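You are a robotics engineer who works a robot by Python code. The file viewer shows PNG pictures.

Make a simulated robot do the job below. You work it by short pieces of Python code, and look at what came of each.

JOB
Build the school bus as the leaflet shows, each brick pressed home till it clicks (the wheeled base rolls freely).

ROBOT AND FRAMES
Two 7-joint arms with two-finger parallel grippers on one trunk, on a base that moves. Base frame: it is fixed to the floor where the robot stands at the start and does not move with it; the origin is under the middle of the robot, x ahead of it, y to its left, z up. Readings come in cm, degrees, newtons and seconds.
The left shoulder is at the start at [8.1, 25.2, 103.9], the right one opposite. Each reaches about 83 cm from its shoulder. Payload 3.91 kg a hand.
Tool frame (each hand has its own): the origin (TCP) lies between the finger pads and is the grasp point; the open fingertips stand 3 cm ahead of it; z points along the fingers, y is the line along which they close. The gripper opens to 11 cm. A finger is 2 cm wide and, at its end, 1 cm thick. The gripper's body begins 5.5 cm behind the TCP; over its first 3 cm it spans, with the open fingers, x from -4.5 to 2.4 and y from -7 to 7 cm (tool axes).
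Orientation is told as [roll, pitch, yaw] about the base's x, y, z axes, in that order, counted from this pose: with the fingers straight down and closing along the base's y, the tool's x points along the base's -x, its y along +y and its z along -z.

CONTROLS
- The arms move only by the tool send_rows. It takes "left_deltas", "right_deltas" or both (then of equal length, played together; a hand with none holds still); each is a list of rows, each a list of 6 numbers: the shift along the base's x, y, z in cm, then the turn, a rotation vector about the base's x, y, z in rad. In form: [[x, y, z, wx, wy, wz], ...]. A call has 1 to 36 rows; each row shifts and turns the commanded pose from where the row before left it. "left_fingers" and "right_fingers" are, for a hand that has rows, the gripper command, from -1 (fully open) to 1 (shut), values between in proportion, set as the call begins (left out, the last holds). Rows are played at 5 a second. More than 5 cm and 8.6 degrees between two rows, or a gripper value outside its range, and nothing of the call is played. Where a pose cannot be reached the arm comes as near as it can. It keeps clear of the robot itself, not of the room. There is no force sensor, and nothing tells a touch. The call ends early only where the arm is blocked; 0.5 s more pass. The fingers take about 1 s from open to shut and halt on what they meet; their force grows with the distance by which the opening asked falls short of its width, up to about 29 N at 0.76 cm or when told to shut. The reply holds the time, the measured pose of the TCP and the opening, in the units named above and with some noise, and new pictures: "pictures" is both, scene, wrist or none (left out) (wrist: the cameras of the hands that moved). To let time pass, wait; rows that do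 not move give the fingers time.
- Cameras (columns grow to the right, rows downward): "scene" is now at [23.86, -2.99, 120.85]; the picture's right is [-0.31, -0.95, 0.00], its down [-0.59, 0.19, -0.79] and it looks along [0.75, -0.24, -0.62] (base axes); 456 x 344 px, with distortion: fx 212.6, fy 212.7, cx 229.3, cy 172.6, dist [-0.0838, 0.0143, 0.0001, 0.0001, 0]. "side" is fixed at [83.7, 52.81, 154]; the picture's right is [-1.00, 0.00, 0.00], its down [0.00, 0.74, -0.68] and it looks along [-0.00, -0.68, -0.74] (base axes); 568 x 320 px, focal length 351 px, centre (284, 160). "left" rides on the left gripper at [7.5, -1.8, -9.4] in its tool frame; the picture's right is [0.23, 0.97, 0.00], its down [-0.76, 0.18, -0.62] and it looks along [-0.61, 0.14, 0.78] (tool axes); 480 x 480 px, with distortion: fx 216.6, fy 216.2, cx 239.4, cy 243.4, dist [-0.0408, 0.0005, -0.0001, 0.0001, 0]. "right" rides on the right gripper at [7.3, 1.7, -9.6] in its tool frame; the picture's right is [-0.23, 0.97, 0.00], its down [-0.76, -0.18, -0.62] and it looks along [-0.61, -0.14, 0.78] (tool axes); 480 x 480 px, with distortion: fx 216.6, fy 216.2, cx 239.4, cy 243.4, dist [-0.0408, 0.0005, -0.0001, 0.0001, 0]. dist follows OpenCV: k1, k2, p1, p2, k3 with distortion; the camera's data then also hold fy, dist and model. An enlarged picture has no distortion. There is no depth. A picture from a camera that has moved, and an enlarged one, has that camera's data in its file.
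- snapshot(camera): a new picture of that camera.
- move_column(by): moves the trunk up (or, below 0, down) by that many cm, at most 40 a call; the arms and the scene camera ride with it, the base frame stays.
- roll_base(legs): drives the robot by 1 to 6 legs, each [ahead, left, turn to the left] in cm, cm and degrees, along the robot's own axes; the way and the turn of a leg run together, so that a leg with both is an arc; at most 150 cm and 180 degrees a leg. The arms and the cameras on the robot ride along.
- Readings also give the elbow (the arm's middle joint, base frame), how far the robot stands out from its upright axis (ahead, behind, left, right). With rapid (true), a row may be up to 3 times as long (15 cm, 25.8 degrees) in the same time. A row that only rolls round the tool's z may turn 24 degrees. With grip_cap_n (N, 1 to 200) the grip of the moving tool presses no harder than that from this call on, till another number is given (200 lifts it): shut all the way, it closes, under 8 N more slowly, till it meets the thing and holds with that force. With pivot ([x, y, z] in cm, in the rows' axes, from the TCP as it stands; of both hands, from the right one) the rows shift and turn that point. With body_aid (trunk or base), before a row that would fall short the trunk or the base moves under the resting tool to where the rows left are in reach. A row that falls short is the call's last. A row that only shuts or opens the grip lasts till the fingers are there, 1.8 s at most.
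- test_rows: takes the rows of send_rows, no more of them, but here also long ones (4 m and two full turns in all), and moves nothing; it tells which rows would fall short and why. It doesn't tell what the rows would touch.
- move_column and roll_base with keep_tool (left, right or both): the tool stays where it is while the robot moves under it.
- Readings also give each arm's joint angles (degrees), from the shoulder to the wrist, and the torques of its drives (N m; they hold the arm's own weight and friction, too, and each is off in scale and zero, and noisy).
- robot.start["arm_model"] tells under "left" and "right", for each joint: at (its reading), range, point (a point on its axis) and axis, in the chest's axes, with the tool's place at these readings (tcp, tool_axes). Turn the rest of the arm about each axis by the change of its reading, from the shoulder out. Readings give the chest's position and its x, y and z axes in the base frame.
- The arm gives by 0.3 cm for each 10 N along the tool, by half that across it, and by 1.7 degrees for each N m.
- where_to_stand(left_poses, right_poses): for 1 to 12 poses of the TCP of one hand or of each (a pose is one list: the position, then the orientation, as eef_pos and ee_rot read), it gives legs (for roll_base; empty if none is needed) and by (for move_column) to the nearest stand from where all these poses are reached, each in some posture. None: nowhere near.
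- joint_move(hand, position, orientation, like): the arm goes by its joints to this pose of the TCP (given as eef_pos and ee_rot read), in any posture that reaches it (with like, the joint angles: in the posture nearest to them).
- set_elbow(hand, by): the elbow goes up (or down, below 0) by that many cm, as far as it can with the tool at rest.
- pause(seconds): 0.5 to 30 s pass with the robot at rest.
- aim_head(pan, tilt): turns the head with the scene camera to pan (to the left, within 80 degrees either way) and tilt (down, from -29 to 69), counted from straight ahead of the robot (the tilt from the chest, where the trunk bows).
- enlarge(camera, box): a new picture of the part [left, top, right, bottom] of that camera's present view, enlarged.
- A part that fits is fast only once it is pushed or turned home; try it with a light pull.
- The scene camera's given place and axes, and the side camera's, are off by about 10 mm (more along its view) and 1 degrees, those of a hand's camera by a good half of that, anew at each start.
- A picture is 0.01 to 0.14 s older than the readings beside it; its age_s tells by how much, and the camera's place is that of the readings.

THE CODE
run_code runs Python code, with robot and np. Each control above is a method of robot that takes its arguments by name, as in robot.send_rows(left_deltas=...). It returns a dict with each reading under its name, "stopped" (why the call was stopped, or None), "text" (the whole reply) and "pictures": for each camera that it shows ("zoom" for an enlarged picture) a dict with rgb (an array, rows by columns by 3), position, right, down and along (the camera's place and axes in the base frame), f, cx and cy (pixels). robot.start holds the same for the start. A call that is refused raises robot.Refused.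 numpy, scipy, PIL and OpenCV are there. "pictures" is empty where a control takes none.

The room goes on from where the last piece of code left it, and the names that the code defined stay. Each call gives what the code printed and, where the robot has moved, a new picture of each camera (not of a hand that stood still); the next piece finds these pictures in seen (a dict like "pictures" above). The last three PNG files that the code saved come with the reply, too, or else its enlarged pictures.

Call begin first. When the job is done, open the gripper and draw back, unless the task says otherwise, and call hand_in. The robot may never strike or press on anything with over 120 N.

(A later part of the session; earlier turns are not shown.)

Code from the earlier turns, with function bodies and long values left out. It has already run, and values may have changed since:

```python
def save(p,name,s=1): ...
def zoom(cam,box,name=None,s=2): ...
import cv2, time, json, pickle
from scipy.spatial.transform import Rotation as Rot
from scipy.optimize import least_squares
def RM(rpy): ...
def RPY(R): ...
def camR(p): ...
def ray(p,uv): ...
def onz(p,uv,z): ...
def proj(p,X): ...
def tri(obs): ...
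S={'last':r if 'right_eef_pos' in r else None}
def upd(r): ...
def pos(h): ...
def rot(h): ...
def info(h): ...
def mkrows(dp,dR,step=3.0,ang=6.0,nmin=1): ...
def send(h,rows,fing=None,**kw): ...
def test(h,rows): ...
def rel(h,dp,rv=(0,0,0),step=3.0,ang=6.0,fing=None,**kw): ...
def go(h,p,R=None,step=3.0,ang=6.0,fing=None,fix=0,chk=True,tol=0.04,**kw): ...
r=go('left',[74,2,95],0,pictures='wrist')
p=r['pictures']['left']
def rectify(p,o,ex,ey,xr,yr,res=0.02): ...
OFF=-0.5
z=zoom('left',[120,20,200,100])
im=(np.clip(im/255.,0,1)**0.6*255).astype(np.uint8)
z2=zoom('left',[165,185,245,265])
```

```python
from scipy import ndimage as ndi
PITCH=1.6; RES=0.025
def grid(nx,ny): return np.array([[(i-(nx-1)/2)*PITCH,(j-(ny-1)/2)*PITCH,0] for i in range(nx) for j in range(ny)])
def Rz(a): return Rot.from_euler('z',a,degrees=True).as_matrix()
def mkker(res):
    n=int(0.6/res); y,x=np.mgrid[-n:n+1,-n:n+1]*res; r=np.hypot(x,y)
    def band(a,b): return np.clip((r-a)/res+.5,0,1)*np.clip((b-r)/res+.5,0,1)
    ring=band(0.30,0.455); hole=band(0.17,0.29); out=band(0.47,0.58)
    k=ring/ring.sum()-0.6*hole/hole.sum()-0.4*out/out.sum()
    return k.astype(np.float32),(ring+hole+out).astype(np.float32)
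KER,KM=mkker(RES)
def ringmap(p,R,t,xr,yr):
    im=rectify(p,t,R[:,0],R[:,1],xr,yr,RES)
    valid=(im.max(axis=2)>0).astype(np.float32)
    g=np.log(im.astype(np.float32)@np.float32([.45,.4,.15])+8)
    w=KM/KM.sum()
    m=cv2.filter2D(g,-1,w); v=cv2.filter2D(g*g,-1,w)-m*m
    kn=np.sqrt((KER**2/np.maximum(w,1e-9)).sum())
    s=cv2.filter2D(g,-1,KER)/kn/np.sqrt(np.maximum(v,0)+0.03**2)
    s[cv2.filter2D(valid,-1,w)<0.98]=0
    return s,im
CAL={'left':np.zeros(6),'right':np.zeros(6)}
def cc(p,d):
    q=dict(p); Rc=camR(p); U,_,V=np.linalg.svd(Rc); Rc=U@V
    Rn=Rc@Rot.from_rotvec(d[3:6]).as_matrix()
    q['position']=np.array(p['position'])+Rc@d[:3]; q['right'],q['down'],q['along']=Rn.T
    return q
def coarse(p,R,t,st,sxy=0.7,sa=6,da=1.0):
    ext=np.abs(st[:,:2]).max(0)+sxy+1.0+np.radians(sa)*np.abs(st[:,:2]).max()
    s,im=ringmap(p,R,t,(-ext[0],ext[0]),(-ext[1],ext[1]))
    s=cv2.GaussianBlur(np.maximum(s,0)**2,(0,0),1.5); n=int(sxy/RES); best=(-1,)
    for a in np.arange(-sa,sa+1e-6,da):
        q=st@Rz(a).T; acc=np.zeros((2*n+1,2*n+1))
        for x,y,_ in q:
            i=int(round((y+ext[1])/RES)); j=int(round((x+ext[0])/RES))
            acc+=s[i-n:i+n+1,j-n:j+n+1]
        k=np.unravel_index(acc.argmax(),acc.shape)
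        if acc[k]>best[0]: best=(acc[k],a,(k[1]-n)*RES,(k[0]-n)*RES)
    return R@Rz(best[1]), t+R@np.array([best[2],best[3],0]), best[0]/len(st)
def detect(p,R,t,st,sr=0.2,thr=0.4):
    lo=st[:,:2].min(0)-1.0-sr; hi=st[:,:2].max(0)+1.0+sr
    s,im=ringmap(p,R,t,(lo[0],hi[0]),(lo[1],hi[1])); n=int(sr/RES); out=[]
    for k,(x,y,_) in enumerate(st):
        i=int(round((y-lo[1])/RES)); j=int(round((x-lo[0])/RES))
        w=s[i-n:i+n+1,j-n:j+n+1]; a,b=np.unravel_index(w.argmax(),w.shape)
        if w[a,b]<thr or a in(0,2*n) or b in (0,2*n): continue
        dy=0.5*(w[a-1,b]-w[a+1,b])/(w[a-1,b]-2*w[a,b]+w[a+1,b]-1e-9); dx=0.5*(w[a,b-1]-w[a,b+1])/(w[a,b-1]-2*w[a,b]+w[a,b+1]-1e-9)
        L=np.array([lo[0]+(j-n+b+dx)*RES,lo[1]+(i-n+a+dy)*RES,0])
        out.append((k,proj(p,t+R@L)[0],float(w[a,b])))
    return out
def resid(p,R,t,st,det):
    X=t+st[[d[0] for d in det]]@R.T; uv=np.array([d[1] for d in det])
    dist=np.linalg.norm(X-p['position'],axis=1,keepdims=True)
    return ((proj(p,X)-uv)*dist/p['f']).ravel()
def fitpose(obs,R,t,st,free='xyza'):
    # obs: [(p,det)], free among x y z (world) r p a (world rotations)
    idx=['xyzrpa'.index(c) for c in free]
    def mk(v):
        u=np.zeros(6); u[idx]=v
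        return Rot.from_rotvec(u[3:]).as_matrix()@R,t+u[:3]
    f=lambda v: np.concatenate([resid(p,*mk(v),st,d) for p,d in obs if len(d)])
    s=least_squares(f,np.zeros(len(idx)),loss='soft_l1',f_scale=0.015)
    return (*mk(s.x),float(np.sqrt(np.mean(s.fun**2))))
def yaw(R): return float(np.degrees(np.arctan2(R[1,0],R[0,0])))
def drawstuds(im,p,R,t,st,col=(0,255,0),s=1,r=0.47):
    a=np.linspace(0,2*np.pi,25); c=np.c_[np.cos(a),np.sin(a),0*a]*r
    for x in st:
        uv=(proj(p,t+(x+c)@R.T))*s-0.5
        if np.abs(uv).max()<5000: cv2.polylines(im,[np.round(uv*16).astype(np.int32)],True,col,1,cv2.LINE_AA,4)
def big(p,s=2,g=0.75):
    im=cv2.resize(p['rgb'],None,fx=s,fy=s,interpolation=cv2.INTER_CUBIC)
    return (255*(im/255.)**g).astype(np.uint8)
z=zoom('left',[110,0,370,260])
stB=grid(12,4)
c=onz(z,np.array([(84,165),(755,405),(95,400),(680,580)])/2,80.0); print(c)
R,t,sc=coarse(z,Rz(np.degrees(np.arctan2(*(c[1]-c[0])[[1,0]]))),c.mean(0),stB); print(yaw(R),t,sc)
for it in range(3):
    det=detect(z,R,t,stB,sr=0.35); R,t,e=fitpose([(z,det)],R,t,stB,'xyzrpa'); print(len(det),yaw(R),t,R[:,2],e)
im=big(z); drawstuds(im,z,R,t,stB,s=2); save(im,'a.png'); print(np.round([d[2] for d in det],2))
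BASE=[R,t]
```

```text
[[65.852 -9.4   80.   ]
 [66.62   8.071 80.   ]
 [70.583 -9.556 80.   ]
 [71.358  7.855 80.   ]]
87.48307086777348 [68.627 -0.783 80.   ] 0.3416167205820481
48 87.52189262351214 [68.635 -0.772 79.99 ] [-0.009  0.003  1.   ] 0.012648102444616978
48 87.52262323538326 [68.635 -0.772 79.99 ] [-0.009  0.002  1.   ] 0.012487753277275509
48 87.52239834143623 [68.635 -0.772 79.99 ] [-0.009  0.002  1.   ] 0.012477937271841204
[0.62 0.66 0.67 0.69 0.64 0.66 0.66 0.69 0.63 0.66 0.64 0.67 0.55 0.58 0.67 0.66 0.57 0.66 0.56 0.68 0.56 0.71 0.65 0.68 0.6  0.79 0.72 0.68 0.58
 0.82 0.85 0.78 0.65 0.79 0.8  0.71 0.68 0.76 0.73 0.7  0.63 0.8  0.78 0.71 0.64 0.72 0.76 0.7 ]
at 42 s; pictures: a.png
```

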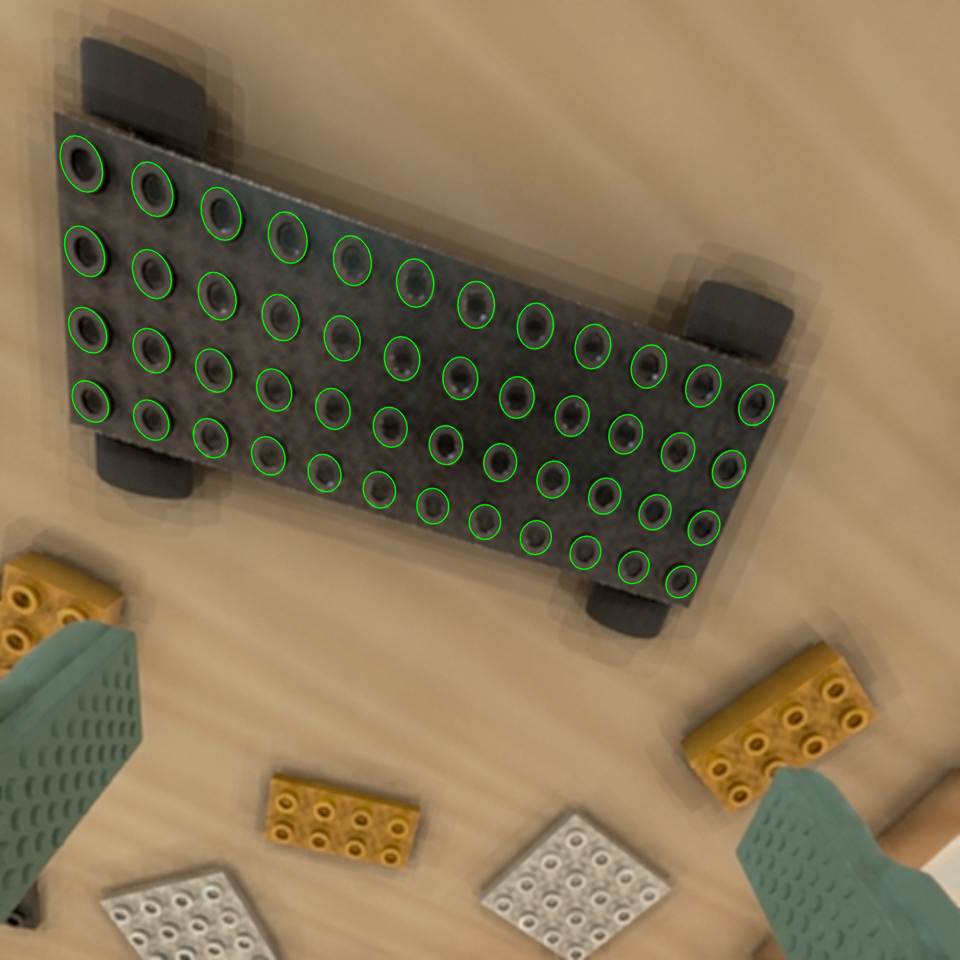

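```python
MOUNT={}
for h in ('left','right'):
    ps_=[]
    for rr in (robot.start,):
        p=rr['pictures'][h]; Rt=RM(rr[h+'_ee_rot'])
        print(h,Rt.T@(p['position']-rr[h+'_eef_pos']))
    MOUNT[h]={k:p[k] for k in ('f','fy','cx','cy','dist')}
def rawcam(h):
    return robot.snapshot(camera=h)['pictures'][h]
def look(h,pts,margin=8,raw=None,minsz=60):
    raw=raw or rawcam(h)
    uv=proj(cc(raw,CAL[h]) if h in CAL else raw,pts)
    H,W=raw['rgb'].shape[:2]
    lo=np.maximum(uv.min(0)-margin,0); hi=np.minimum(uv.max(0)+margin,[W,H])
    c=(lo+hi)/2; s=np.maximum((hi-lo),minsz)/2
    lo=np.maximum(c-s,0); hi=np.minimum(c+s,[W,H])
    z=robot.enlarge(camera=h,box=[int(lo[0]),int(lo[1]),int(hi[0]),int(hi[1])])['pictures']['zoom']
    z['tcp']=pos(h) if h in CAL else None; z['Rt']=rot(h) if h in CAL else None
    return z
def hull(R,t,st,m=0.8):
    lo=st.min(0)-[m,m,0]; hi=st.max(0)+[m,m,0]
    return t+np.array([[x,y,0] for x in (lo[0],hi[0]) for y in (lo[1],hi[1])])@R.T
def settle(h,n=2): return send(h,[[0]*6]*n)
CD={'left':[],'right':[]}
def calview(h):
    settle(h)
    R,t=BASE
    z=look(h,hull(R,t,stB)); q=cc(z,CAL[h])
    R,t,sc=coarse(q,R,t,stB,sxy=0.75,sa=2)
    for it in range(2):
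        det=detect(q,R,t,stB,sr=0.3); R,t,e=fitpose([(q,det)],R,t,stB,'xyzrpa')
    det=detect(q,R,t,stB,sr=0.1); R,t,e=fitpose([(q,det)],R,t,stB,'xyzrpa')
    print(len(det),round(yaw(R),2),t,R[:,2],round(e,3),'|',S['last'][h+'_eef_pos'],S['last'][h+'_ee_rot'],S['last'][h+'_joint angles'])
    CD[h].append((z,det))
calview('left')
for P,rpy in [([72,1,90],[0,0,0]),([72,3,91],[0,0,40]),([69,4,92],[0,0,85]),([71,1,92],[0,0,-45]),([69,-2,93],[0,0,-90]),([66,1,91],[0,-20,0]),([72,1,92],[-15,0,0]),([72,1,92],[12,10,0])]:
    try: go('left',P,rpy); calview('left')
    except RuntimeError as e: print(P,rpy,e)
save(np.zeros((4,4,3),np.uint8),'a.png')
```

```text
left [ 7.359 -1.657 -9.247]
right [ 7.447  1.837 -9.543]
48 87.45 [68.589 -0.669 79.928] [-0.011  0.001  1.   ] 0.01 | [73.87, 2.0, 95.21] [0.1, 0.0, -0.1] [111.7, 47.4, -86.6, 126.7, 88.0, -92.1, 94.6]
48 87.51 [68.383 -0.614 79.987] [-0.01   0.002  1.   ] 0.008 | [72.16, 1.12, 89.82] [0.0, 0.0, -0.1] [105.5, 45.5, -90.2, 127.6, 79.8, -88.4, 98.1]
43 87.5 [69.324 -1.307 79.85 ] [-0.007 -0.003  1.   ] 0.008 | [72.05, 3.07, 90.94] [-0.1, 0.1, 40.0] [104.1, 49.2, -87.2, 130.2, 80.5, -90.2, 136.6]
[69, 4, 92] [0, 0, 85] left hand would fall short: row 8 (row 8: joint 6, 7 at its end (1 is at the shoulder); short by 0.5 cm and 5.0 degrees; another posture of the arm reaches the last pose; with body_aid the robot looks for a place from which the rows are in reach)
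43 87.59 [68.549 -0.946 80.009] [-0.002  0.003  1.   ] 0.007 | [70.92, 0.86, 92.08] [-0.2, -0.1, -44.9] [109.3, 45.0, -90.4, 130.2, 83.4, -88.9, 56.1]
44 87.48 [69.267 -0.24  80.077] [-0.001  0.004  1.   ] 0.009 | [69.05, -2.0, 93.1] [0.5, 0.0, -90.0] [111.0, 38.6, -91.0, 130.3, 84.5, -89.5, 17.4]
[66, 1, 91] [0, -20, 0] left hand would fall short: row 12, 13, 14, 15 (row 12: joint 4 at its end (1 is at the shoulder); short by 0.4 cm and 6.0 degrees; the last pose is in reach with the trunk moved by 5.0 cm; with body_aid the robot looks for a place from which the rows are in reach)
48 87.53 [68.452 -0.598 80.105] [-0.004  0.002  1.   ] 0.008 | [72.0, 1.09, 92.07] [-15.3, 0.0, 0.1] [102.5, 55.1, -84.5, 133.2, 79.8, -75.9, 93.6]
47 87.39 [68.682 -0.672 80.077] [-0.01   0.003  1.   ] 0.008 | [71.81, 0.8, 91.99] [12.3, 9.9, 0.1] [109.0, 37.8, -90.7, 118.1, 94.1, -99.3, 95.9]
at 59 s; pictures: scene, left, side
```

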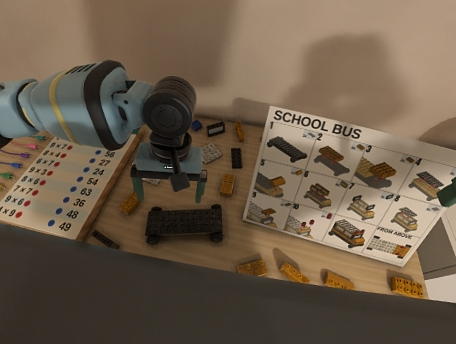

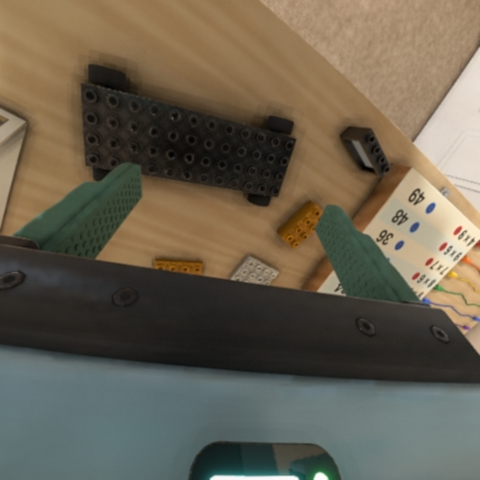

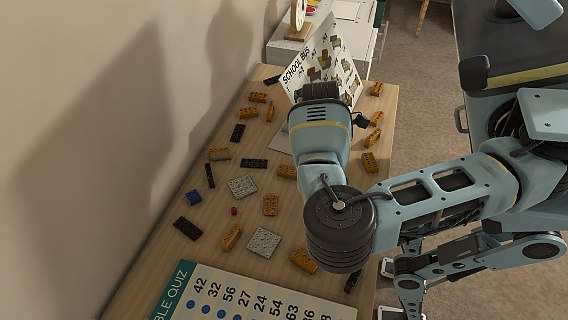

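```python
for z,det in CD['left']:
    print(z['Rt'].T@(z['position']-z['tcp']), z['Rt'].T@z['along'], z['Rt'].T@z['right'], z['f'], z['age_s'])
def calib(h,views,pitchfree=False,lam=1.0):
    def un(v): return v[:6],Rz(v[9]),v[6:9],(1+v[10] if pitchfree else 1)
    def f(v):
        d,R,t,s=un(v)
        return np.concatenate([resid(cc(z,d),R,t,stB*s,det) for z,det in views]+[v[10:11]*0.01])
    s=least_squares(f,np.r_[np.zeros(6),BASE[1],yaw(BASE[0]),0])
    d,R,t,sc=un(s.x); print('d',d[:3],np.degrees(d[3:]),'base',t,yaw(R),'scale',sc,'rms',np.sqrt(np.mean(s.fun**2)))
    for z,det in views:
        R2,t2,e=fitpose([(cc(z,d),det)],R,t,stB*sc,'xyzrpa'); print(t2-t,round(yaw(R2)-yaw(R),2),R2[:2,2],round(e,3))
    return d,R,t
d,R,t=calib('left',CD['left'])
```

```text
[ 7.567 -1.707 -9.123] [-0.608  0.14   0.781] [0.224 0.975 0.   ] 429.0 0.026
[ 7.617 -1.763 -9.3  ] [-0.604  0.144  0.784] [ 0.23   0.973 -0.001] 368.6 0.031
[ 7.492 -1.706 -9.224] [-0.608  0.144  0.78 ] [ 0.23   0.973 -0.001] 428.1 0.041
[ 7.531 -1.639 -9.297] [-0.607  0.142  0.782] [0.229 0.973 0.002] 459.0 0.024
[ 7.37  -1.829 -9.346] [-0.607  0.14   0.782] [0.225 0.974 0.001] 411.1 0.034
[ 7.659 -1.852 -9.094] [-0.607  0.141  0.782] [0.228 0.974 0.001] 420.6 0.018
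[ 7.442 -1.638 -9.199] [-0.608  0.139  0.782] [0.226 0.974 0.003] 415.1 0.025
d [1.006 0.579 0.758] [ 1.067 -2.852 -0.096] base [69.082 -0.711 79.806] 86.01479282041296 scale 1 rms 0.27322708490081127
[-0.086  0.115 -0.061] -0.27 [-0.001  0.044] 0.01
[-0.214  0.349 -0.066] -0.19 [-0.     0.045] 0.008
[ 0.453 -0.106 -0.192] -0.24 [-0.027  0.037] 0.008
[-0.189 -0.492 -0.012] -0.1 [0.035 0.027] 0.007
[ 0.244 -0.04  -0.07 ] -0.23 [ 0.042 -0.006] 0.009
[-0.063  0.161 -0.121] -0.27 [-0.003  0.045] 0.008
[-0.031  0.175  0.067] 0.29 [0.005 0.051] 0.008
at 59 s; pictures: none, as the robot has not moved
```

```python
go('left',[72,1,91],0)
def est(h,box=None):
    R,t=BASE
    z=look(h,hull(R,t,stB)) if box is None else robot.enlarge(camera=h,box=box)['pictures']['zoom']
    q=cc(z,CAL[h])
    R,t,sc=coarse(q,R,t,stB,sxy=0.75,sa=2)
    for it in range(2):
        det=detect(q,R,t,stB,sr=0.3); R,t,e=fitpose([(q,det)],R,t,stB,'xyzrpa')
    L=S['last']
    print(len(det),round(yaw(R),2),t,'cam',z['position'],'rel',t-z['position'],'tcp',L[h+'_eef_pos'],L[h+'_ee_rot'][2],L['robot x, y, heading'],L['chest position'])
    return z,det
settle('left'); est('left'); est('left',[50,0,400,300])
for d in ([1,0,0],[-1,0,0],[0,1,0],[0,-1,0]):
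    rel('left',d); settle('left'); est('left')
for a in (20,20,-20,-20,-20,-20,-20,-20):
    rel('left',[0,0,0],[0,0,a]); settle('left'); est('left')
save(np.zeros((4,4,3),np.uint8),'a.png')
```

```text
48 87.36 [68.443 -0.681 79.889] cam [ 64.45  -0.66 100.07] rel [  3.993  -0.021 -20.181] tcp [71.9, 1.07, 90.95] -0.1 [30.64, -4.68, -15.9] [35.03, -5.85, 115.7]
48 87.36 [68.448 -0.671 79.894] cam [ 64.45  -0.66 100.07] rel [  3.998  -0.011 -20.176] tcp [71.9, 1.07, 90.95] -0.1 [30.64, -4.68, -15.9] [35.03, -5.85, 115.7]
48 87.47 [68.552 -0.583 79.999] cam [ 65.53  -0.56 100.18] rel [  3.022  -0.023 -20.181] tcp [72.98, 1.19, 90.94] -0.1 [30.64, -4.68, -15.9] [35.03, -5.84, 115.7]
48 87.5 [68.592 -0.637 79.876] cam [ 64.57  -0.62 100.1 ] rel [  4.022  -0.017 -20.224] tcp [71.98, 1.03, 90.94] -0.1 [30.64, -4.68, -15.9] [35.02, -5.84, 115.7]
48 87.59 [68.533 -0.488 79.899] cam [ 64.44   0.45 100.13] rel [  4.093  -0.938 -20.231] tcp [71.92, 2.06, 90.98] -0.1 [30.64, -4.68, -15.9] [34.95, -5.82, 115.83]
48 87.54 [68.5   -0.58  80.053] cam [ 64.5   -0.56 100.29] rel [  4.     -0.02  -20.237] tcp [71.98, 1.15, 90.89] -0.1 [30.64, -4.68, -15.9] [34.95, -5.83, 115.83]
48 87.43 [68.833 -1.01  79.93 ] cam [ 65.58  -3.01 100.15] rel [  3.253   2.    -20.22 ] tcp [71.96, 1.17, 90.87] 20.0 [30.64, -4.68, -15.9] [34.95, -5.83, 115.83]
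47 87.39 [69.122 -1.329 79.968] cam [ 67.29  -4.9  100.13] rel [  1.832   3.571 -20.162] tcp [72.18, 1.18, 90.95] 39.6 [30.64, -4.68, -15.9] [35.07, -5.79, 115.64]
48 87.41 [68.921 -1.064 79.937] cam [ 65.7   -2.99 100.18] rel [  3.221   1.926 -20.243] tcp [72.04, 1.14, 90.97] 20.0 [30.64, -4.68, -15.9] [35.07, -5.79, 115.64]
48 87.4 [68.475 -0.652 79.918] cam [ 64.48  -0.65 100.12] rel [  3.995  -0.002 -20.202] tcp [72.01, 1.14, 90.93] 0.0 [30.64, -4.68, -15.9] [34.91, -5.8, 115.74]
47 87.56 [68.356 -0.026 79.927] cam [ 64.37   2.17 100.13] rel [  3.986  -2.196 -20.203] tcp [72.02, 1.14, 90.94] -20.3 [30.64, -4.68, -15.9] [35.13, -5.84, 115.69]
42 87.43 [68.362 -1.139 80.046] cam [ 65.14   4.69 100.22] rel [  3.222  -5.829 -20.174] tcp [72.02, 1.15, 90.94] -40.2 [30.64, -4.68, -15.9] [35.13, -5.84, 115.69]
43 87.32 [68.639 -0.675 80.09 ] cam [ 66.81   6.74 100.24] rel [  1.829  -7.415 -20.15 ] tcp [72.12, 1.16, 90.85] -60.3 [30.64, -4.68, -15.9] [34.97, -5.8, 115.81]
44 87.44 [69.079 -0.277 80.004] cam [ 69.11   8.31 100.13] rel [ -0.031  -8.587 -20.126] tcp [72.05, 1.17, 90.85] -80.3 [30.64, -4.68, -15.9] [34.97, -5.8, 115.81]
at 78 s; pictures: scene, left, side
```

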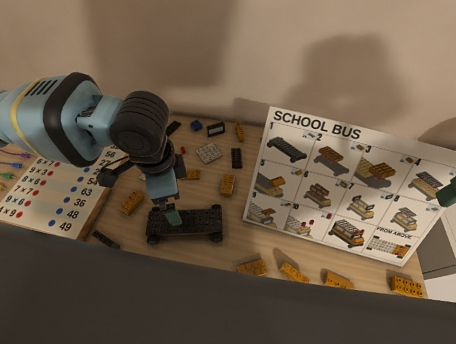

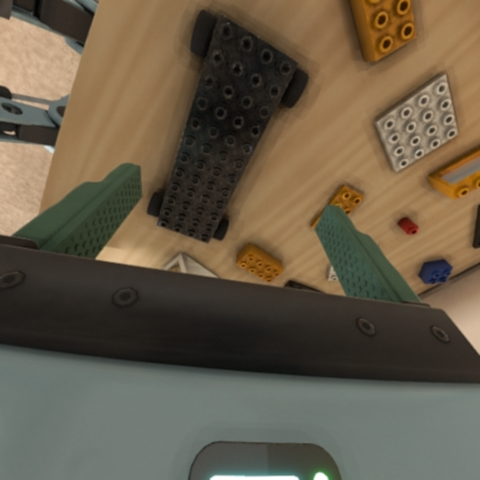

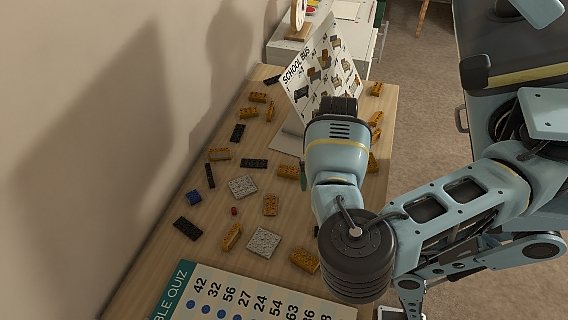

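```python
def redetect(h,d,R0_,t0):
    out=[]
    for z,_ in CD[h]:
        q=cc(z,d); R,t,sc=coarse(q,R0_,t0,stB,sxy=0.75,sa=2)
        for it in range(2):
            det=detect(q,R,t,stB,sr=0.3); R,t,e=fitpose([(q,det)],R,t,stB,'xyzrpa')
        det=detect(q,R,t,stB,sr=0.1); out.append((z,det))
    CD[h]=out; print([len(d) for z,d in out])
d0=np.r_[camR(CD['left'][0][0]).T@np.array([1.4,0.85,0]),0,0,0]
BASE=[Rz(87.45),np.array([69.9,0.25,79.95])]
redetect('left',d0,*BASE)
d,R,t=calib('left',CD['left']); CAL['left']=d; BASE=[R,t]
for P,rpy in [([72,-1,90],[0,0,-110]),([72,1,90],[0,0,-60]),([74,2,89],[0,-15,-20]),([74,2,96],[0,15,0]),([72,4,90],[18,0,20]),([74,-1,90],[-18,0,20]),([73,1,88],[0,0,0])]:
    try: go('left',P,rpy); calview('left')
    except RuntimeError as e: print(P,rpy,e)
d,R,t=calib('left',CD['left']); CAL['left']=d; BASE=[R,t]
_=calib('left',CD['left'],True)
save(np.zeros((4,4,3),np.uint8),'a.png')
```

```text
[48, 48, 43, 47, 46, 48, 47]
d [0.099 1.341 1.302] [ 0.959 -0.249  1.355] base [69.93  -0.014 79.686] 86.20175650864235 scale 1 rms 0.08082761691265516
[-0.029 -0.007  0.018] 0.03 [ 0.007 -0.006] 0.01
[-0.12  -0.018  0.045] 0.09 [ 0.009 -0.005] 0.008
[ 0.073  0.086 -0.061] 0.08 [0.012 0.004] 0.008
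[0.058 0.081 0.012] 0.15 [ 0.005 -0.013] 0.009
[ 0.008 -0.038  0.141] 0.07 [-0.008 -0.013] 0.017
[-0.016 -0.074  0.039] -0.13 [ 0.008 -0.005] 0.008
[ 0.043 -0.063 -0.032] 0.18 [ 0.013 -0.001] 0.008
48 86.28 [69.952 -0.081 79.685] [-0.009 -0.013  1.   ] 0.01 | [71.88, -1.0, 90.11] [0.2, 0.1, -110.0] [110.0, 41.2, -94.6, 125.8, 81.5, -85.8, -9.2]
46 86.23 [69.961 -0.022 79.63 ] [ 0.002 -0.016  1.   ] 0.008 | [72.16, 0.9, 89.93] [0.2, 0.0, -60.0] [107.9, 45.1, -92.9, 127.7, 80.4, -86.8, 38.8]
48 86.28 [69.932  0.072 79.833] [ 0.007 -0.012  1.   ] 0.01 | [73.88, 2.01, 89.03] [-0.3, -14.9, -19.9] [102.7, 50.2, -91.7, 134.7, 61.0, -85.0, 81.6]
48 86.23 [69.959 -0.052 79.786] [ 0.016 -0.004  1.   ] 0.012 | [74.17, 2.08, 95.83] [-0.4, 14.7, 0.2] [108.4, 46.6, -82.6, 116.7, 101.4, -94.9, 86.8]
43 86.59 [70.007 -0.026 79.717] [0.013 0.001 1.   ] 0.009 | [71.81, 4.07, 90.23] [18.3, 0.1, 19.7] [107.1, 40.4, -93.2, 121.1, 88.4, -102.3, 117.3]
47 86.0 [69.966  0.066 79.789] [0.01 0.   1.  ] 0.01 | [74.01, -1.01, 89.93] [-17.9, 0.1, 20.0] [100.1, 51.6, -86.5, 130.4, 69.6, -73.4, 115.5]
48 86.33 [69.932  0.003 79.745] [ 0.007 -0.004  1.   ] 0.01 | [73.02, 0.88, 87.95] [-0.3, 0.1, 0.3] [104.7, 44.9, -92.8, 125.1, 77.5, -85.7, 96.9]
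d [0.023 1.115 1.284] [ 0.497 -0.055  1.348] base [69.93  -0.016 79.599] 86.34327246294283 scale 1 rms 0.06768660715722785
[-0.015 -0.013 -0.012] 0.01 [ 0.   -0.01] 0.01
[-0.147 -0.043  0.032] 0.07 [ 0.002 -0.01 ] 0.008
[ 0.076  0.058 -0.084] 0.06 [ 0.01  -0.004] 0.008
[0.042 0.08  0.013] 0.13 [-0.003 -0.011] 0.009
[-0.005 -0.03   0.137] 0.05 [-0.012 -0.006] 0.017
[-0.035 -0.112  0.05 ] -0.04 [ 0.002 -0.01 ] 0.008
[ 0.019 -0.055 -0.036] 0.03 [ 0.005 -0.005] 0.008
[ 0.009 -0.038 -0.006] 0.06 [-0.011 -0.004] 0.01
[ 0.001  0.002 -0.06 ] 0.01 [-0.006 -0.012] 0.008
[-0.012  0.048  0.097] 0.13 [-0.001 -0.013] 0.01
[ 0.03  -0.03   0.095] -0.05 [ 0.008 -0.008] 0.012
[ 0.052 -0.009 -0.016] 0.23 [ 0.007 -0.006] 0.009
[0.011 0.012 0.122] -0.1 [ 0.005 -0.006] 0.01
[-0.038 -0.018  0.04 ] 0.11 [-0.001 -0.008] 0.01
d [0.054 1.052 1.192] [ 0.345 -0.144  1.318] base [69.916 -0.035 79.404] 86.31609475826932 scale 1.0127224525991743 rms 0.0656644468252223
[-0.014 -0.021 -0.089] 0.01 [-0.003 -0.01 ] 0.01
[-0.14  -0.037  0.027] 0.07 [-0.001 -0.009] 0.008
[ 0.081  0.055 -0.109] 0.06 [ 0.007 -0.005] 0.008
[ 0.064  0.067 -0.015] 0.13 [-0.004 -0.008] 0.009
[ 0.022 -0.017  0.089] 0.04 [-0.011 -0.003] 0.017
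[-0.017 -0.126  0.018] -0.0 [-0.001 -0.009] 0.008
[ 0.023 -0.036 -0.061] -0.0 [ 0.002 -0.004] 0.009
[-0.007 -0.027 -0.008] 0.05 [-0.009 -0.002] 0.011
[-0.    -0.009 -0.061] 0.01 [-0.006 -0.009] 0.008
[-0.015  0.034  0.101] 0.11 [-0.003 -0.012] 0.01
[ 0.014 -0.043  0.012] -0.04 [ 0.006 -0.007] 0.012
[ 0.046 -0.013 -0.019] 0.18 [ 0.004 -0.006] 0.009
[-0.     0.033  0.109] -0.05 [ 0.002 -0.006] 0.01
[-0.046 -0.007  0.056] 0.11 [-0.003 -0.008] 0.01
at 93 s; pictures: scene, left, side
```

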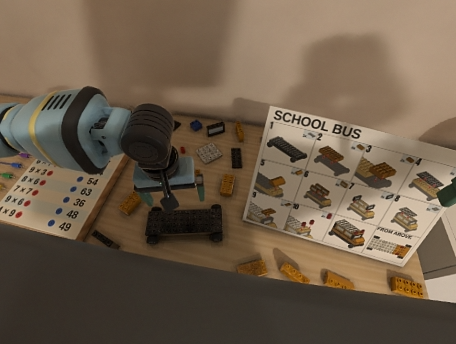

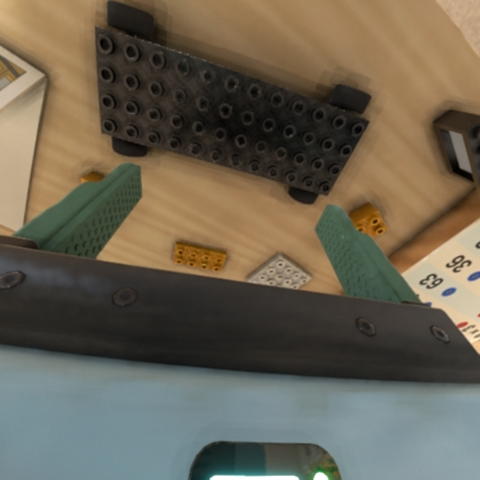

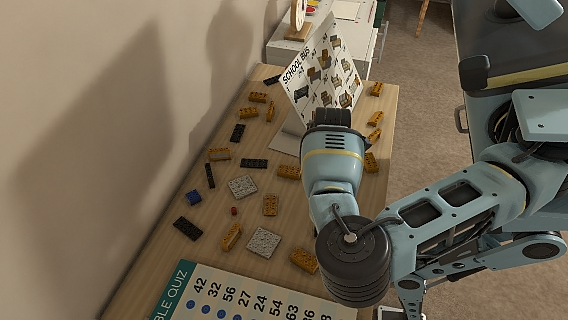

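```python
def orth(M): U,_,V=np.linalg.svd(M); return U@V
def pnp(z,det,R,t,st):
    R2,t2,e=fitpose([(z,det)],R,t,st,'xyzrpa'); Rc=orth(camR(z))
    return Rc.T@R2, Rc.T@(t2-z['position'])   # part in camera
NOM={}; MT={}
def toolpose(h,z):
    Rn,tn=NOM[h]; Rc=orth(camR(z))
    R=orth(Rc@Rn.T+z['Rt']); return R,0.5*(z['tcp']+z['position']-R@tn)
def calib2(h,views,free_s=False,show=True):
    Rn=orth(sum(z['Rt'].T@camR(z) for z,_ in views)); tn=np.mean([z['Rt'].T@(z['position']-z['tcp']) for z,_ in views],0)
    NOM[h]=(Rn,tn)
    D=[(toolpose(h,z),pnp(z,det,*BASE,stB)) for z,det in views]
    def f(v):
        Rm=Rn@Rot.from_rotvec(v[3:6]).as_matrix(); tm=tn+v[:3]; Rb=Rz(v[9]); tb=v[6:9]; s=1+v[10]*free_s; o=[]
        for (Rt,tt),(Rcb,tcb) in D:
            Rc=Rb@Rcb.T; tc=tb-Rc@(tcb*s); Rt2=Rc@Rm.T; tt2=tc-Rt2@tm
            o.append(np.r_[(tt2-tt)/0.05,np.degrees(Rot.from_matrix(Rt2@Rt.T).as_rotvec())/0.12])
        return np.r_[np.concatenate(o),v[10]]
    s=least_squares(f,np.r_[np.zeros(6),BASE[1],yaw(BASE[0]),0],loss='soft_l1',f_scale=2); v=s.x
    sd=np.sqrt(np.diag(np.linalg.inv(s.jac.T@s.jac)))
    print('nom',tn,'mount',tn+v[:3],'+-',sd[:3],'rot',np.degrees(v[3:6]),'+-',np.degrees(sd[3:6]),'base',v[6:10],sd[6:10],'scale',v[10],sd[10])
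    E=s.fun[:-1].reshape(-1,6)*[.05,.05,.05,.12,.12,.12]; print('rms',np.sqrt((E**2).mean(0)))
    if show: print(E)
    return (Rn@Rot.from_rotvec(v[3:6]).as_matrix(),tn+v[:3]),[Rz(v[9]),v[6:9]]
for P,rpy in [([76,-6,93],[0,0,0]),([76,8,93],[0,0,0]),([80,0,97],[0,0,0]),([68,0,93],[0,0,0]),([71,9,92],[0,0,-90]),([71,-7,92],[0,0,-90]),([76,2,104],[0,0,-10])]:
    try: go('left',P,rpy); calview('left')
    except RuntimeError as e: print(P,rpy,e)
m,b=calib2('left',CD['left']); _=calib2('left',CD['left'],True,False)
save(np.zeros((4,4,3),np.uint8),'a.png')
```

```text
48 86.36 [69.912 -0.137 79.745] [ 0.005 -0.004  1.   ] 0.006 | [75.97, -5.79, 93.01] [0.2, 0.0, -0.1] [109.6, 32.8, -88.0, 112.9, 84.8, -91.1, 95.6]
45 86.5 [69.886  0.045 79.648] [-0.001 -0.014  1.   ] 0.013 | [76.3, 7.82, 92.96] [0.2, 0.0, -0.1] [109.4, 57.8, -88.5, 126.4, 85.1, -89.3, 84.2]
42 86.46 [69.811  0.072 79.653] [-0.004 -0.008  1.   ] 0.012 | [79.71, 0.12, 97.24] [0.0, 0.2, -0.1] [113.3, 42.8, -84.8, 112.7, 90.0, -94.0, 85.5]
48 86.31 [69.866 -0.113 79.748] [ 0.009 -0.008  1.   ] 0.007 | [68.14, 0.07, 92.82] [-0.1, 0.0, -0.2] [109.9, 42.4, -90.1, 134.4, 84.0, -90.1, 107.6]
44 86.34 [69.857  0.081 79.556] [-0.008 -0.01   1.   ] 0.004 | [71.07, 9.02, 91.96] [0.3, -0.3, -89.5] [111.5, 61.6, -93.2, 137.3, 83.3, -86.5, 2.0]
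32 86.27 [69.912  0.037 79.673] [-0.004 -0.009  1.   ] 0.007 | [71.11, -7.07, 92.03] [0.0, 0.1, -90.1] [111.4, 30.0, -91.6, 119.8, 84.7, -88.7, 15.6]
48 86.44 [69.75   0.02  79.621] [ 0.001 -0.011  1.   ] 0.015 | [75.84, 2.06, 103.95] [-0.3, 0.2, -10.2] [124.5, 46.6, -85.1, 120.7, 101.3, -96.3, 80.4]
nom [ 7.528 -1.757 -9.281] mount [ 5.959 -1.179 -8.878] +- [0.02  0.022 0.084] rot [ 0.354 -0.307  0.759] +- [0.034 0.08  0.102] base [69.943 -0.045 79.573 86.694] [0.02  0.019 0.084 0.124] scale 0.0 1.0
rms [0.077 0.043 0.051 0.154 0.188 0.054]
[[ 0.023  0.051 -0.03  -0.077  0.219 -0.064]
 [ 0.085  0.015  0.006 -0.017  0.248  0.047]
 [-0.102 -0.06   0.128  0.068 -0.021  0.053]
 [-0.034 -0.025  0.032 -0.111 -0.002 -0.052]
 [ 0.015 -0.024 -0.034 -0.053  0.209 -0.067]
 [-0.032  0.04  -0.055 -0.063  0.088  0.035]
 [-0.009  0.003  0.018  0.09   0.023 -0.034]
 [ 0.026  0.03   0.033 -0.187  0.079 -0.001]
 [-0.056  0.065  0.085 -0.184  0.069  0.036]
 [ 0.005  0.012 -0.04  -0.138  0.052  0.046]
 [-0.131  0.054  0.033 -0.033 -0.222 -0.052]
 [ 0.009 -0.067 -0.034  0.087  0.101 -0.075]
 [ 0.015 -0.035  0.008  0.177  0.077  0.075]
 [ 0.045 -0.007  0.01   0.084  0.203 -0.008]
 [ 0.043 -0.03  -0.034  0.329 -0.032  0.037]
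 [ 0.003  0.071 -0.082 -0.249  0.334 -0.071]
 [ 0.226 -0.062 -0.024  0.018  0.444 -0.024]
 [-0.092  0.001 -0.067  0.101 -0.224  0.101]
 [-0.026 -0.067  0.047 -0.306  0.051 -0.038]
 [-0.049  0.001  0.058 -0.226 -0.267  0.066]
 [ 0.124  0.03  -0.019 -0.046  0.169 -0.054]]
nom [ 7.528 -1.757 -9.281] mount [ 5.949 -1.176 -8.864] +- [0.022 0.022 0.085] rot [ 0.354 -0.308  0.76 ] +- [0.034 0.08  0.102] base [69.947 -0.043 79.611 86.693] [0.02  0.02  0.092 0.124] scale -0.0023817885151405874 0.002432945303337276
rms [0.073 0.043 0.053 0.154 0.188 0.054]
at 110 s; pictures: scene, left, side
```

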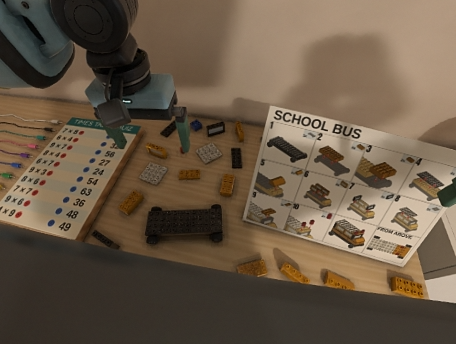

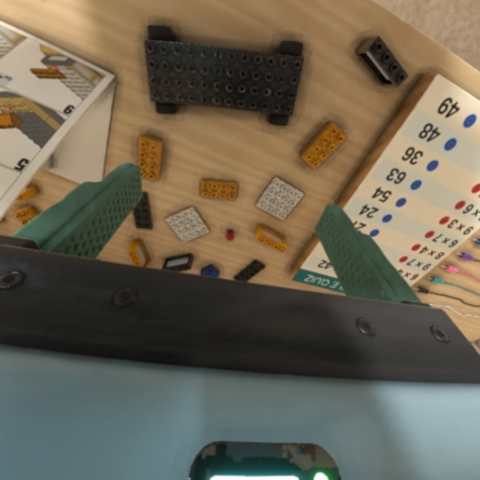

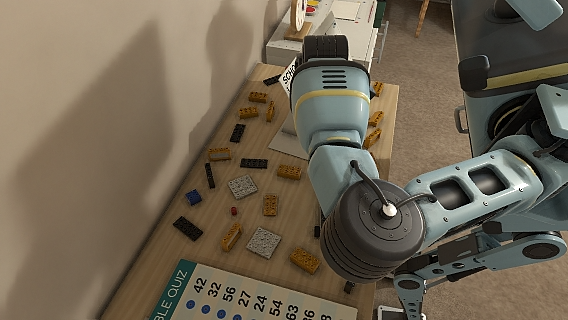

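```python
MT['left']=m; BASE=b
def setcal(h):
    Rn,tn=NOM[h]; Rm,tm=MT[h]
    CAL[h]=np.r_[Rn.T@(tm-tn),Rot.from_matrix(Rn.T@Rm).as_rotvec()]
setcal('left')
def tcam(h,z,T=None):
    """picture z with camera placed by tool pose T=(R,t) (None: tool frame)"""
    Rm,tm=MT[h]; R,t=(np.eye(3),np.zeros(3)) if T is None else T
    q=dict(z); q['position']=t+R@tm; q['right'],q['down'],q['along']=(R@Rm).T
    return q
def poly(im,p,pts,col=(255,0,0),s=2,closed=True):
    uv=proj(p,pts)*s-0.5
    cv2.polylines(im,[np.round(uv*16).astype(np.int32)],closed,col,1,cv2.LINE_AA,4)
def fingerpic(h,fg,box):
    send(h,[[0]*6]*7,fg); w=S['last'][h+'_grip_width']; print(w)
    z=robot.enlarge(camera=h,box=box)['pictures']['zoom']; q=tcam(h,z); im=big(z,1.5)
    for sg in (1,-1):
        poly(im,q,[[1,sg*w/2,0],[1,sg*w/2,3],[-1,sg*w/2,3],[-1,sg*w/2,0]],s=1.5)
        poly(im,q,[[1,sg*w/2,3],[1,sg*(w/2+1),3],[1,sg*(w/2+1),0]],(255,255,0),s=1.5,closed=False)
    return im,z
a,za=fingerpic('left',-0.16,[150,140,310,300]) if False else fingerpic('left',0.4,[150,140,310,300])
b_,zb=fingerpic('left',1,[180,160,300,280])
save(np.hstack([a,b_]),'a.png')
```

```text
3.27
0.0
at 115 s; pictures: scene, left, side, a.png
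```

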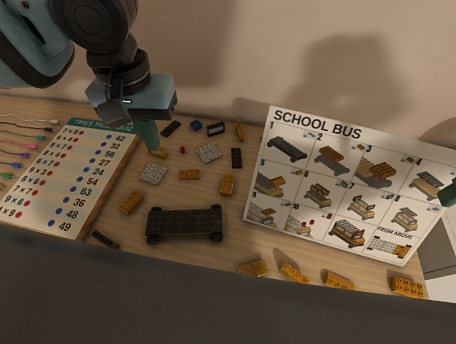

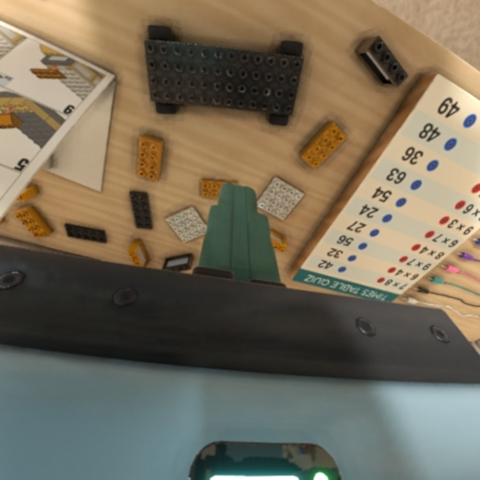

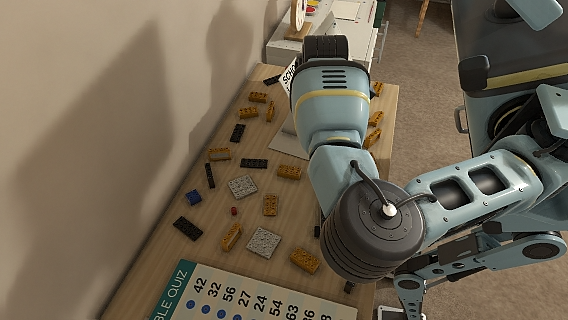

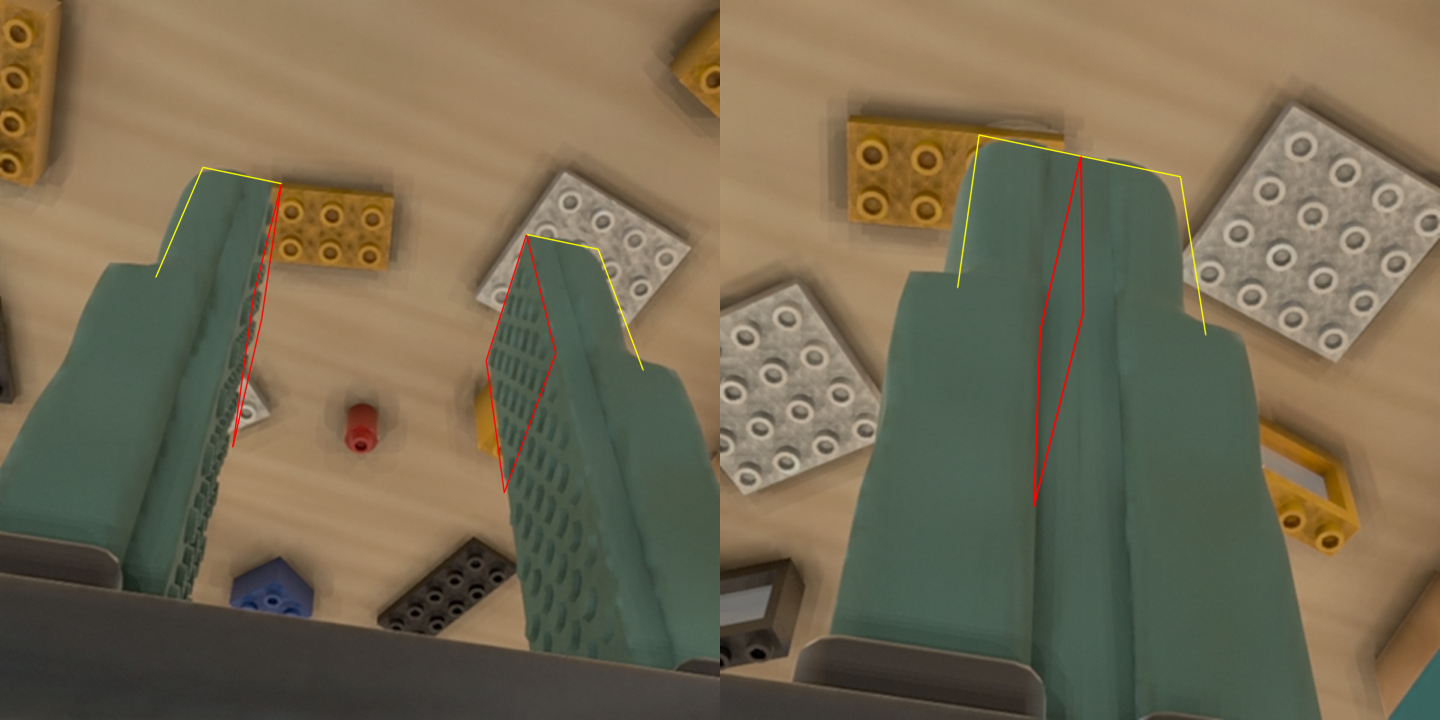

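```python
send('left',[[0]*6]*2,-1)
go('left',[72,30,104],-10); info('left')
go('right',[62,-15,106],0); go('right',[72,0,95],0); info('right')
settle('right')
z=zoom('right',[110,0,370,260]); im=big(z); drawstuds(im,z,*BASE,stB,s=2); save(im,'a.png')
```

```text
left pos [72.16, 29.92, 104.02] rot [-0.1, 0.1, -9.9] w 11.0 q [120.6, 98.5, -77.3, 131.0, 101.3, -103.7, 39.7] elb [50.34, 50.47, 115.47] stopped None
Traceback (most recent call last):
  File "code26", line 4, in <module>
    go('right',[62,-15,106],0); go('right',[72,0,95],0); info('right')
    ~~^^^^^^^^^^^^^^^^^^^^^^^^
  File "code17", line 10, in go
    if 'every row' not in t: raise RuntimeError(t)
                             ^^^^^^^^^^^^^^^^^^^^^
RuntimeError: right hand would fall short: row 8, 9, 10 (row 8: joint 2 at its end (1 is at the shoulder); short by 3.0 cm and 2.0 degrees; another posture of the arm reaches the last pose; with body_aid the robot looks for a place from which the rows are in reach)
at 118 s; pictures: scene, left, side
```

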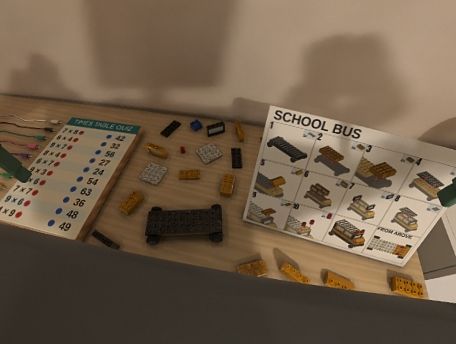

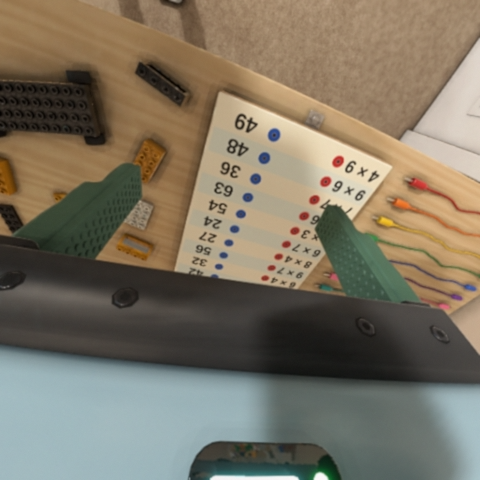

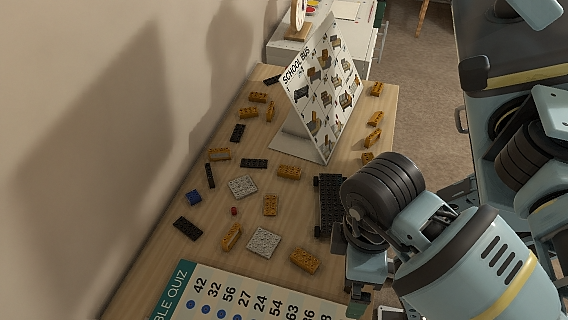

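```python
AM=robot.start['arm_model']
def chest(L=None):
    L=L or S['last']; return orth(np.array(L['chest axes']).T),np.array(L['chest position'])
def fk(h,q,C=None):
    Rc,tc=C or chest(); m=AM[h]; R=np.eye(3); t=np.zeros(3); pts=[]
    for i in range(7):
        p=np.array(m['point'][i]); a=np.array(m['axis'][i]); a=a/np.linalg.norm(a)
        pts.append(R@p+t)
        Ri=Rot.from_rotvec(a*np.radians(q[i]-m['at'][i])).as_matrix()
        t=R@(p-Ri@p)+t; R=R@Ri
    return Rc@R@orth(np.array(m['tool_axes']).T), Rc@(R@m['tcp']+t)+tc, np.array(pts)@Rc.T+tc
for h in ('left','right'):
    R,t,pts=fk(h,S['last'][h+'_joint angles']); print(RPY(R),t,pos(h),pts[3],pts[5])
r=upd(robot.set_elbow(hand='right',by=-12)); info('right')
print(test('right',mkrows(np.array([62,-15,106])-pos('right'),RM([0,0,0])@rot('right').T)))
```

```text
[-0.06   0.144 -9.811] [ 72.104  29.796 104.177] [ 72.16  29.92 104.02] [ 50.606  50.491 115.371] [ 72.147  29.806 123.175]
[  0.108   0.12  -15.705] [ 55.131 -42.961 110.985] [ 55.12 -42.87 110.92] [ 28.791 -58.781 132.945] [ 55.157 -43.005 129.989]
right pos [55.1, -42.86, 110.96] rot [0.1, 0.1, -15.7] w 11.02 q [-37.1, 109.5, 92.5, 131.3, -64.1, 104.5, -115.6] elb [33.61, -62.93, 121.15] stopped None
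right hand would fall short: row 8, 9, 10 (row 8: joint 2 at its end (1 is at the shoulder); short by 2.9 cm and 2.0 degrees; another posture of the arm reaches the last pose; with body_aid the robot looks for a place from which the rows are in reach)
at 121 s; pictures: scene, side
```

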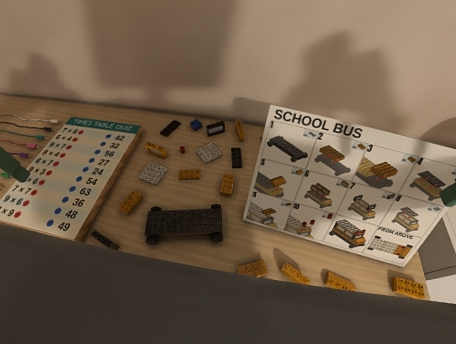

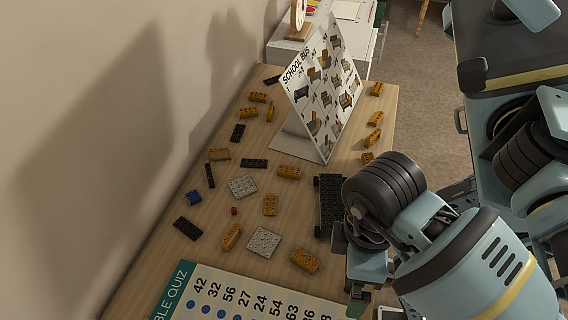

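```python
def ik(h,R,t,q0,C=None,w=0.002):
    rg=np.array(AM[h]['range']); q0=np.clip(q0,rg[:,0]+.5,rg[:,1]-.5)
    def f(q):
        R2,t2,_=fk(h,q,C); return np.r_[t2-t,20*Rot.from_matrix(R2@R.T).as_rotvec(),w*(q-q0)]
    s=least_squares(f,q0,bounds=(rg[:,0],rg[:,1])); return s.x,np.linalg.norm(s.fun[:6])
q0=np.array(S['last']['right_joint angles'])
q1,e=ik('right',RM([0,0,-16]),np.array([53,-40,113]),np.array([135,70,-80,130,-100,104,-90])); print(q1,e)
for s in np.linspace(0,1,9):
    R,t,pts=fk('right',q0+(q1-q0)*s); print(t,RPY(R),pts[3])
```

```text
[ 136.839   67.446  -74.087  134.486  -58.32   108.22  -106.301] 0.00046840394713673676
[ 55.049 -42.816 111.008] [  0.025   0.13  -15.758] [ 33.604 -63.116 121.067]
[ 52.833 -46.032 111.941] [ -1.738  -0.942 -24.169] [ 29.021 -63.058 122.236]
[ 50.748 -48.119 112.02 ] [  0.491  -0.937 -31.068] [ 25.258 -62.988 121.062]
[ 49.555 -48.747 111.381] [  4.98    0.328 -34.735] [ 23.324 -63.071 118.389]
[ 49.591 -47.945 110.609] [  9.724   2.002 -34.369] [ 23.679 -63.347 115.457]
[ 50.568 -46.033 110.31 ] [ 12.816   2.959 -30.489] [ 26.095 -63.71  113.561]
[ 51.815 -43.574 110.723] [ 12.629   2.712 -24.727] [ 29.712 -63.935 113.69 ]
[ 52.722 -41.308 111.694] [  8.264   1.58  -19.207] [ 33.282 -63.741 116.236]
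[ 53. -40. 113.] [ -0.     -0.001 -16.001] [ 35.507 -62.879 120.894]
at 121 s; pictures: none, as the robot has not moved
```

```python
r=upd(robot.joint_move(hand='right',position=[53,-40,113],orientation=[0,0,-16],like=[float(x) for x in q1])); info('right')
go('right',[62,-15,106],0); info('right'); go('right',[72,0,95],0); info('right')
settle('right')
z=zoom('right',[110,0,370,260]); im=big(z); drawstuds(im,z,*BASE,stB,s=2); save(im,'a.png')
```

```text
right pos [52.82, -40.08, 113.03] rot [0.0, 0.0, -16.2] w 11.02 q [2.6, 115.8, 58.5, 133.3, -51.7, 94.5, -116.7] elb [30.83, -60.68, 127.69] stopped None
Traceback (most recent call last):
  File "code29", line 3, in <module>
    go('right',[62,-15,106],0); info('right'); go('right',[72,0,95],0); info('right')
    ~~^^^^^^^^^^^^^^^^^^^^^^^^
  File "code17", line 10, in go
    if 'every row' not in t: raise RuntimeError(t)
                             ^^^^^^^^^^^^^^^^^^^^^
RuntimeError: right hand would fall short: row 7, 8, 9, 10 (row 7: joint 2 at its end (1 is at the shoulder); short by 0.7 cm and 1.0 degrees; another posture of the arm reaches the last pose; with body_aid the robot looks for a place from which the rows are in reach)
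at 128 s; pictures: scene, right, side
```

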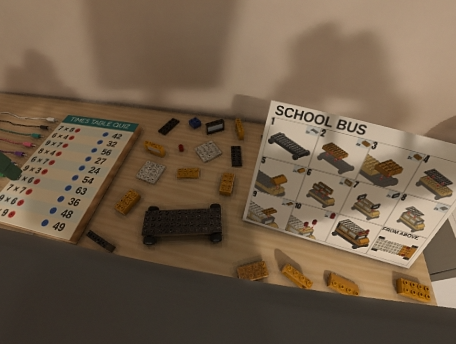

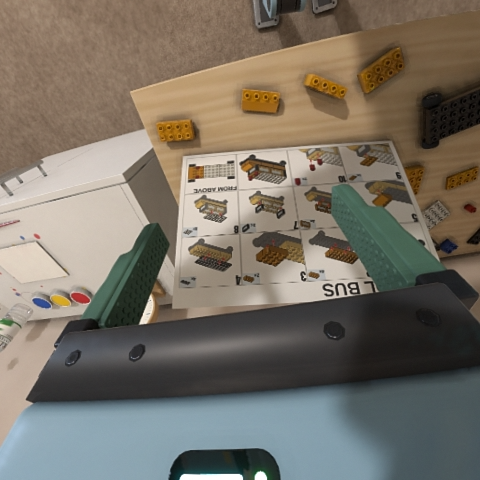

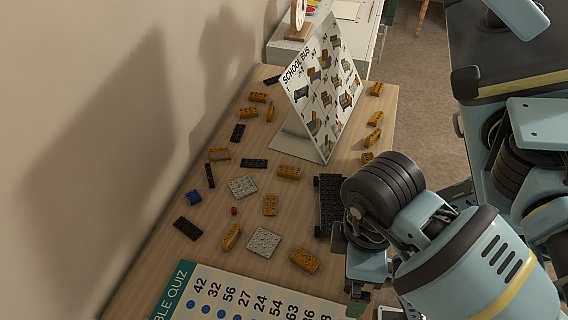

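```python
print(r['text'][:1500])
q0=np.array(S['last']['right_joint angles'])
q1,e=ik('right',RM([0,0,0]),np.array([60,-15,111]),np.array([135,30,-65,120,-70,108,-70])); print(q1,e)
for s in np.linspace(0,1,9):
    R,t,pts=fk('right',q0+(q1-q0)*s); print(t,RPY(R),pts[3])
```

```text
time_s: 127.7
left_eef_pos: [72.1, 29.88, 104.1]
left_ee_rot: [0.1, -0.3, -9.8]
left_grip_width: 11.0
left_joint angles: [108.4, 99.1, -61.5, 130.9, 104.0, -103.7, 39.8]
left_joint torques: [4.92, 2.53, 8.25, -1.95, -0.02, 0.14, -0.05]
left_elbow: [50.5, 50.4, 115.05]
right_eef_pos: [52.82, -40.08, 113.03]
right_ee_rot: [0.0, 0.0, -16.2]
right_grip_width: 11.02
right_joint angles: [2.6, 115.8, 58.5, 133.3, -51.7, 94.5, -116.7]
right_joint torques: [6.37, 8.06, 5.65, -4.07, -0.15, -0.07, 0.07]
right_elbow: [30.83, -60.68, 127.69]
trunk travel left (down, up): [-41.1, 10.4]
robot x, y, heading: [30.64, -4.68, -15.9]
stands out: [36.7, 29.3, 65.4, 61.3]
chest position: [35.45, -5.95, 114.02]
chest axes: [[0.8559, -0.2408, -0.4577], [0.2709, 0.9626, 0.0001], [0.4406, -0.1241, 0.8891]]
head pan, tilt: [9.9, 55.0]
[128.519  13.772 -67.783 119.332 -67.522 105.54  -84.88 ] 0.00023842083667789373
[ 53.053 -39.977 112.962] [  0.008   0.066 -16.11 ] [ 30.623 -60.741 127.707]
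[ 52.01  -44.536 112.836] [  9.554  -0.352 -30.502] [ 25.182 -62.442 122.14 ]
[ 52.031 -46.472 111.26 ] [ 20.347   3.663 -38.088] [ 23.698 -63.386 114.935]
[ 53.926 -45.432 109.489] [ 29.75    9.201 -37.902] [ 26.555 -63.512 108.12 ]
[ 57.133 -41.478 108.836] [ 36.032  13.06  -31.312] [ 33.055 -62.624 103.655]
[ 60.143 -35.162 109.685] [ 37.15   13.67  -21.491] [ 41.589 -60.44  102.87 ]
[ 61.575 -27.59  111.194] [ 31.364  11.34  -11.843] [ 50.089 -56.708 106.084]
[ 61.165 -20.321 111.921] [18.518  6.839 -4.532] [ 56.61  -51.324 112.539]
[ 60. -15. 111.] [ 0. -0. -0.] [ 59.845 -44.42  120.66 ]
at 128 s; pictures: none, as the robot has not moved
```

```python
r=upd(robot.joint_move(hand='right',position=[60,-15,111],orientation=[0,0,0],like=[float(x) for x in q1])); info('right')
go('right',[72,0,95],0); info('right')
settle('right')
z=zoom('right',[110,0,370,260]); im=big(z); drawstuds(im,z,*BASE,stB,s=2); save(im,'a.png')
```

```text
right pos [60.11, -15.15, 110.78] rot [0.0, 0.2, 0.1] w 11.02 q [129.5, 14.8, -70.0, 119.7, -67.3, 103.3, -86.0] elb [59.42, -44.83, 121.83] stopped None
right pos [71.91, 0.21, 95.26] rot [0.0, 0.1, 0.1] w 11.02 q [116.8, -12.3, -91.5, 82.8, -88.8, 88.3, -100.6] elb [63.06, -29.35, 115.3] stopped None
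at 136 s; pictures: scene, right, side, a.png
```

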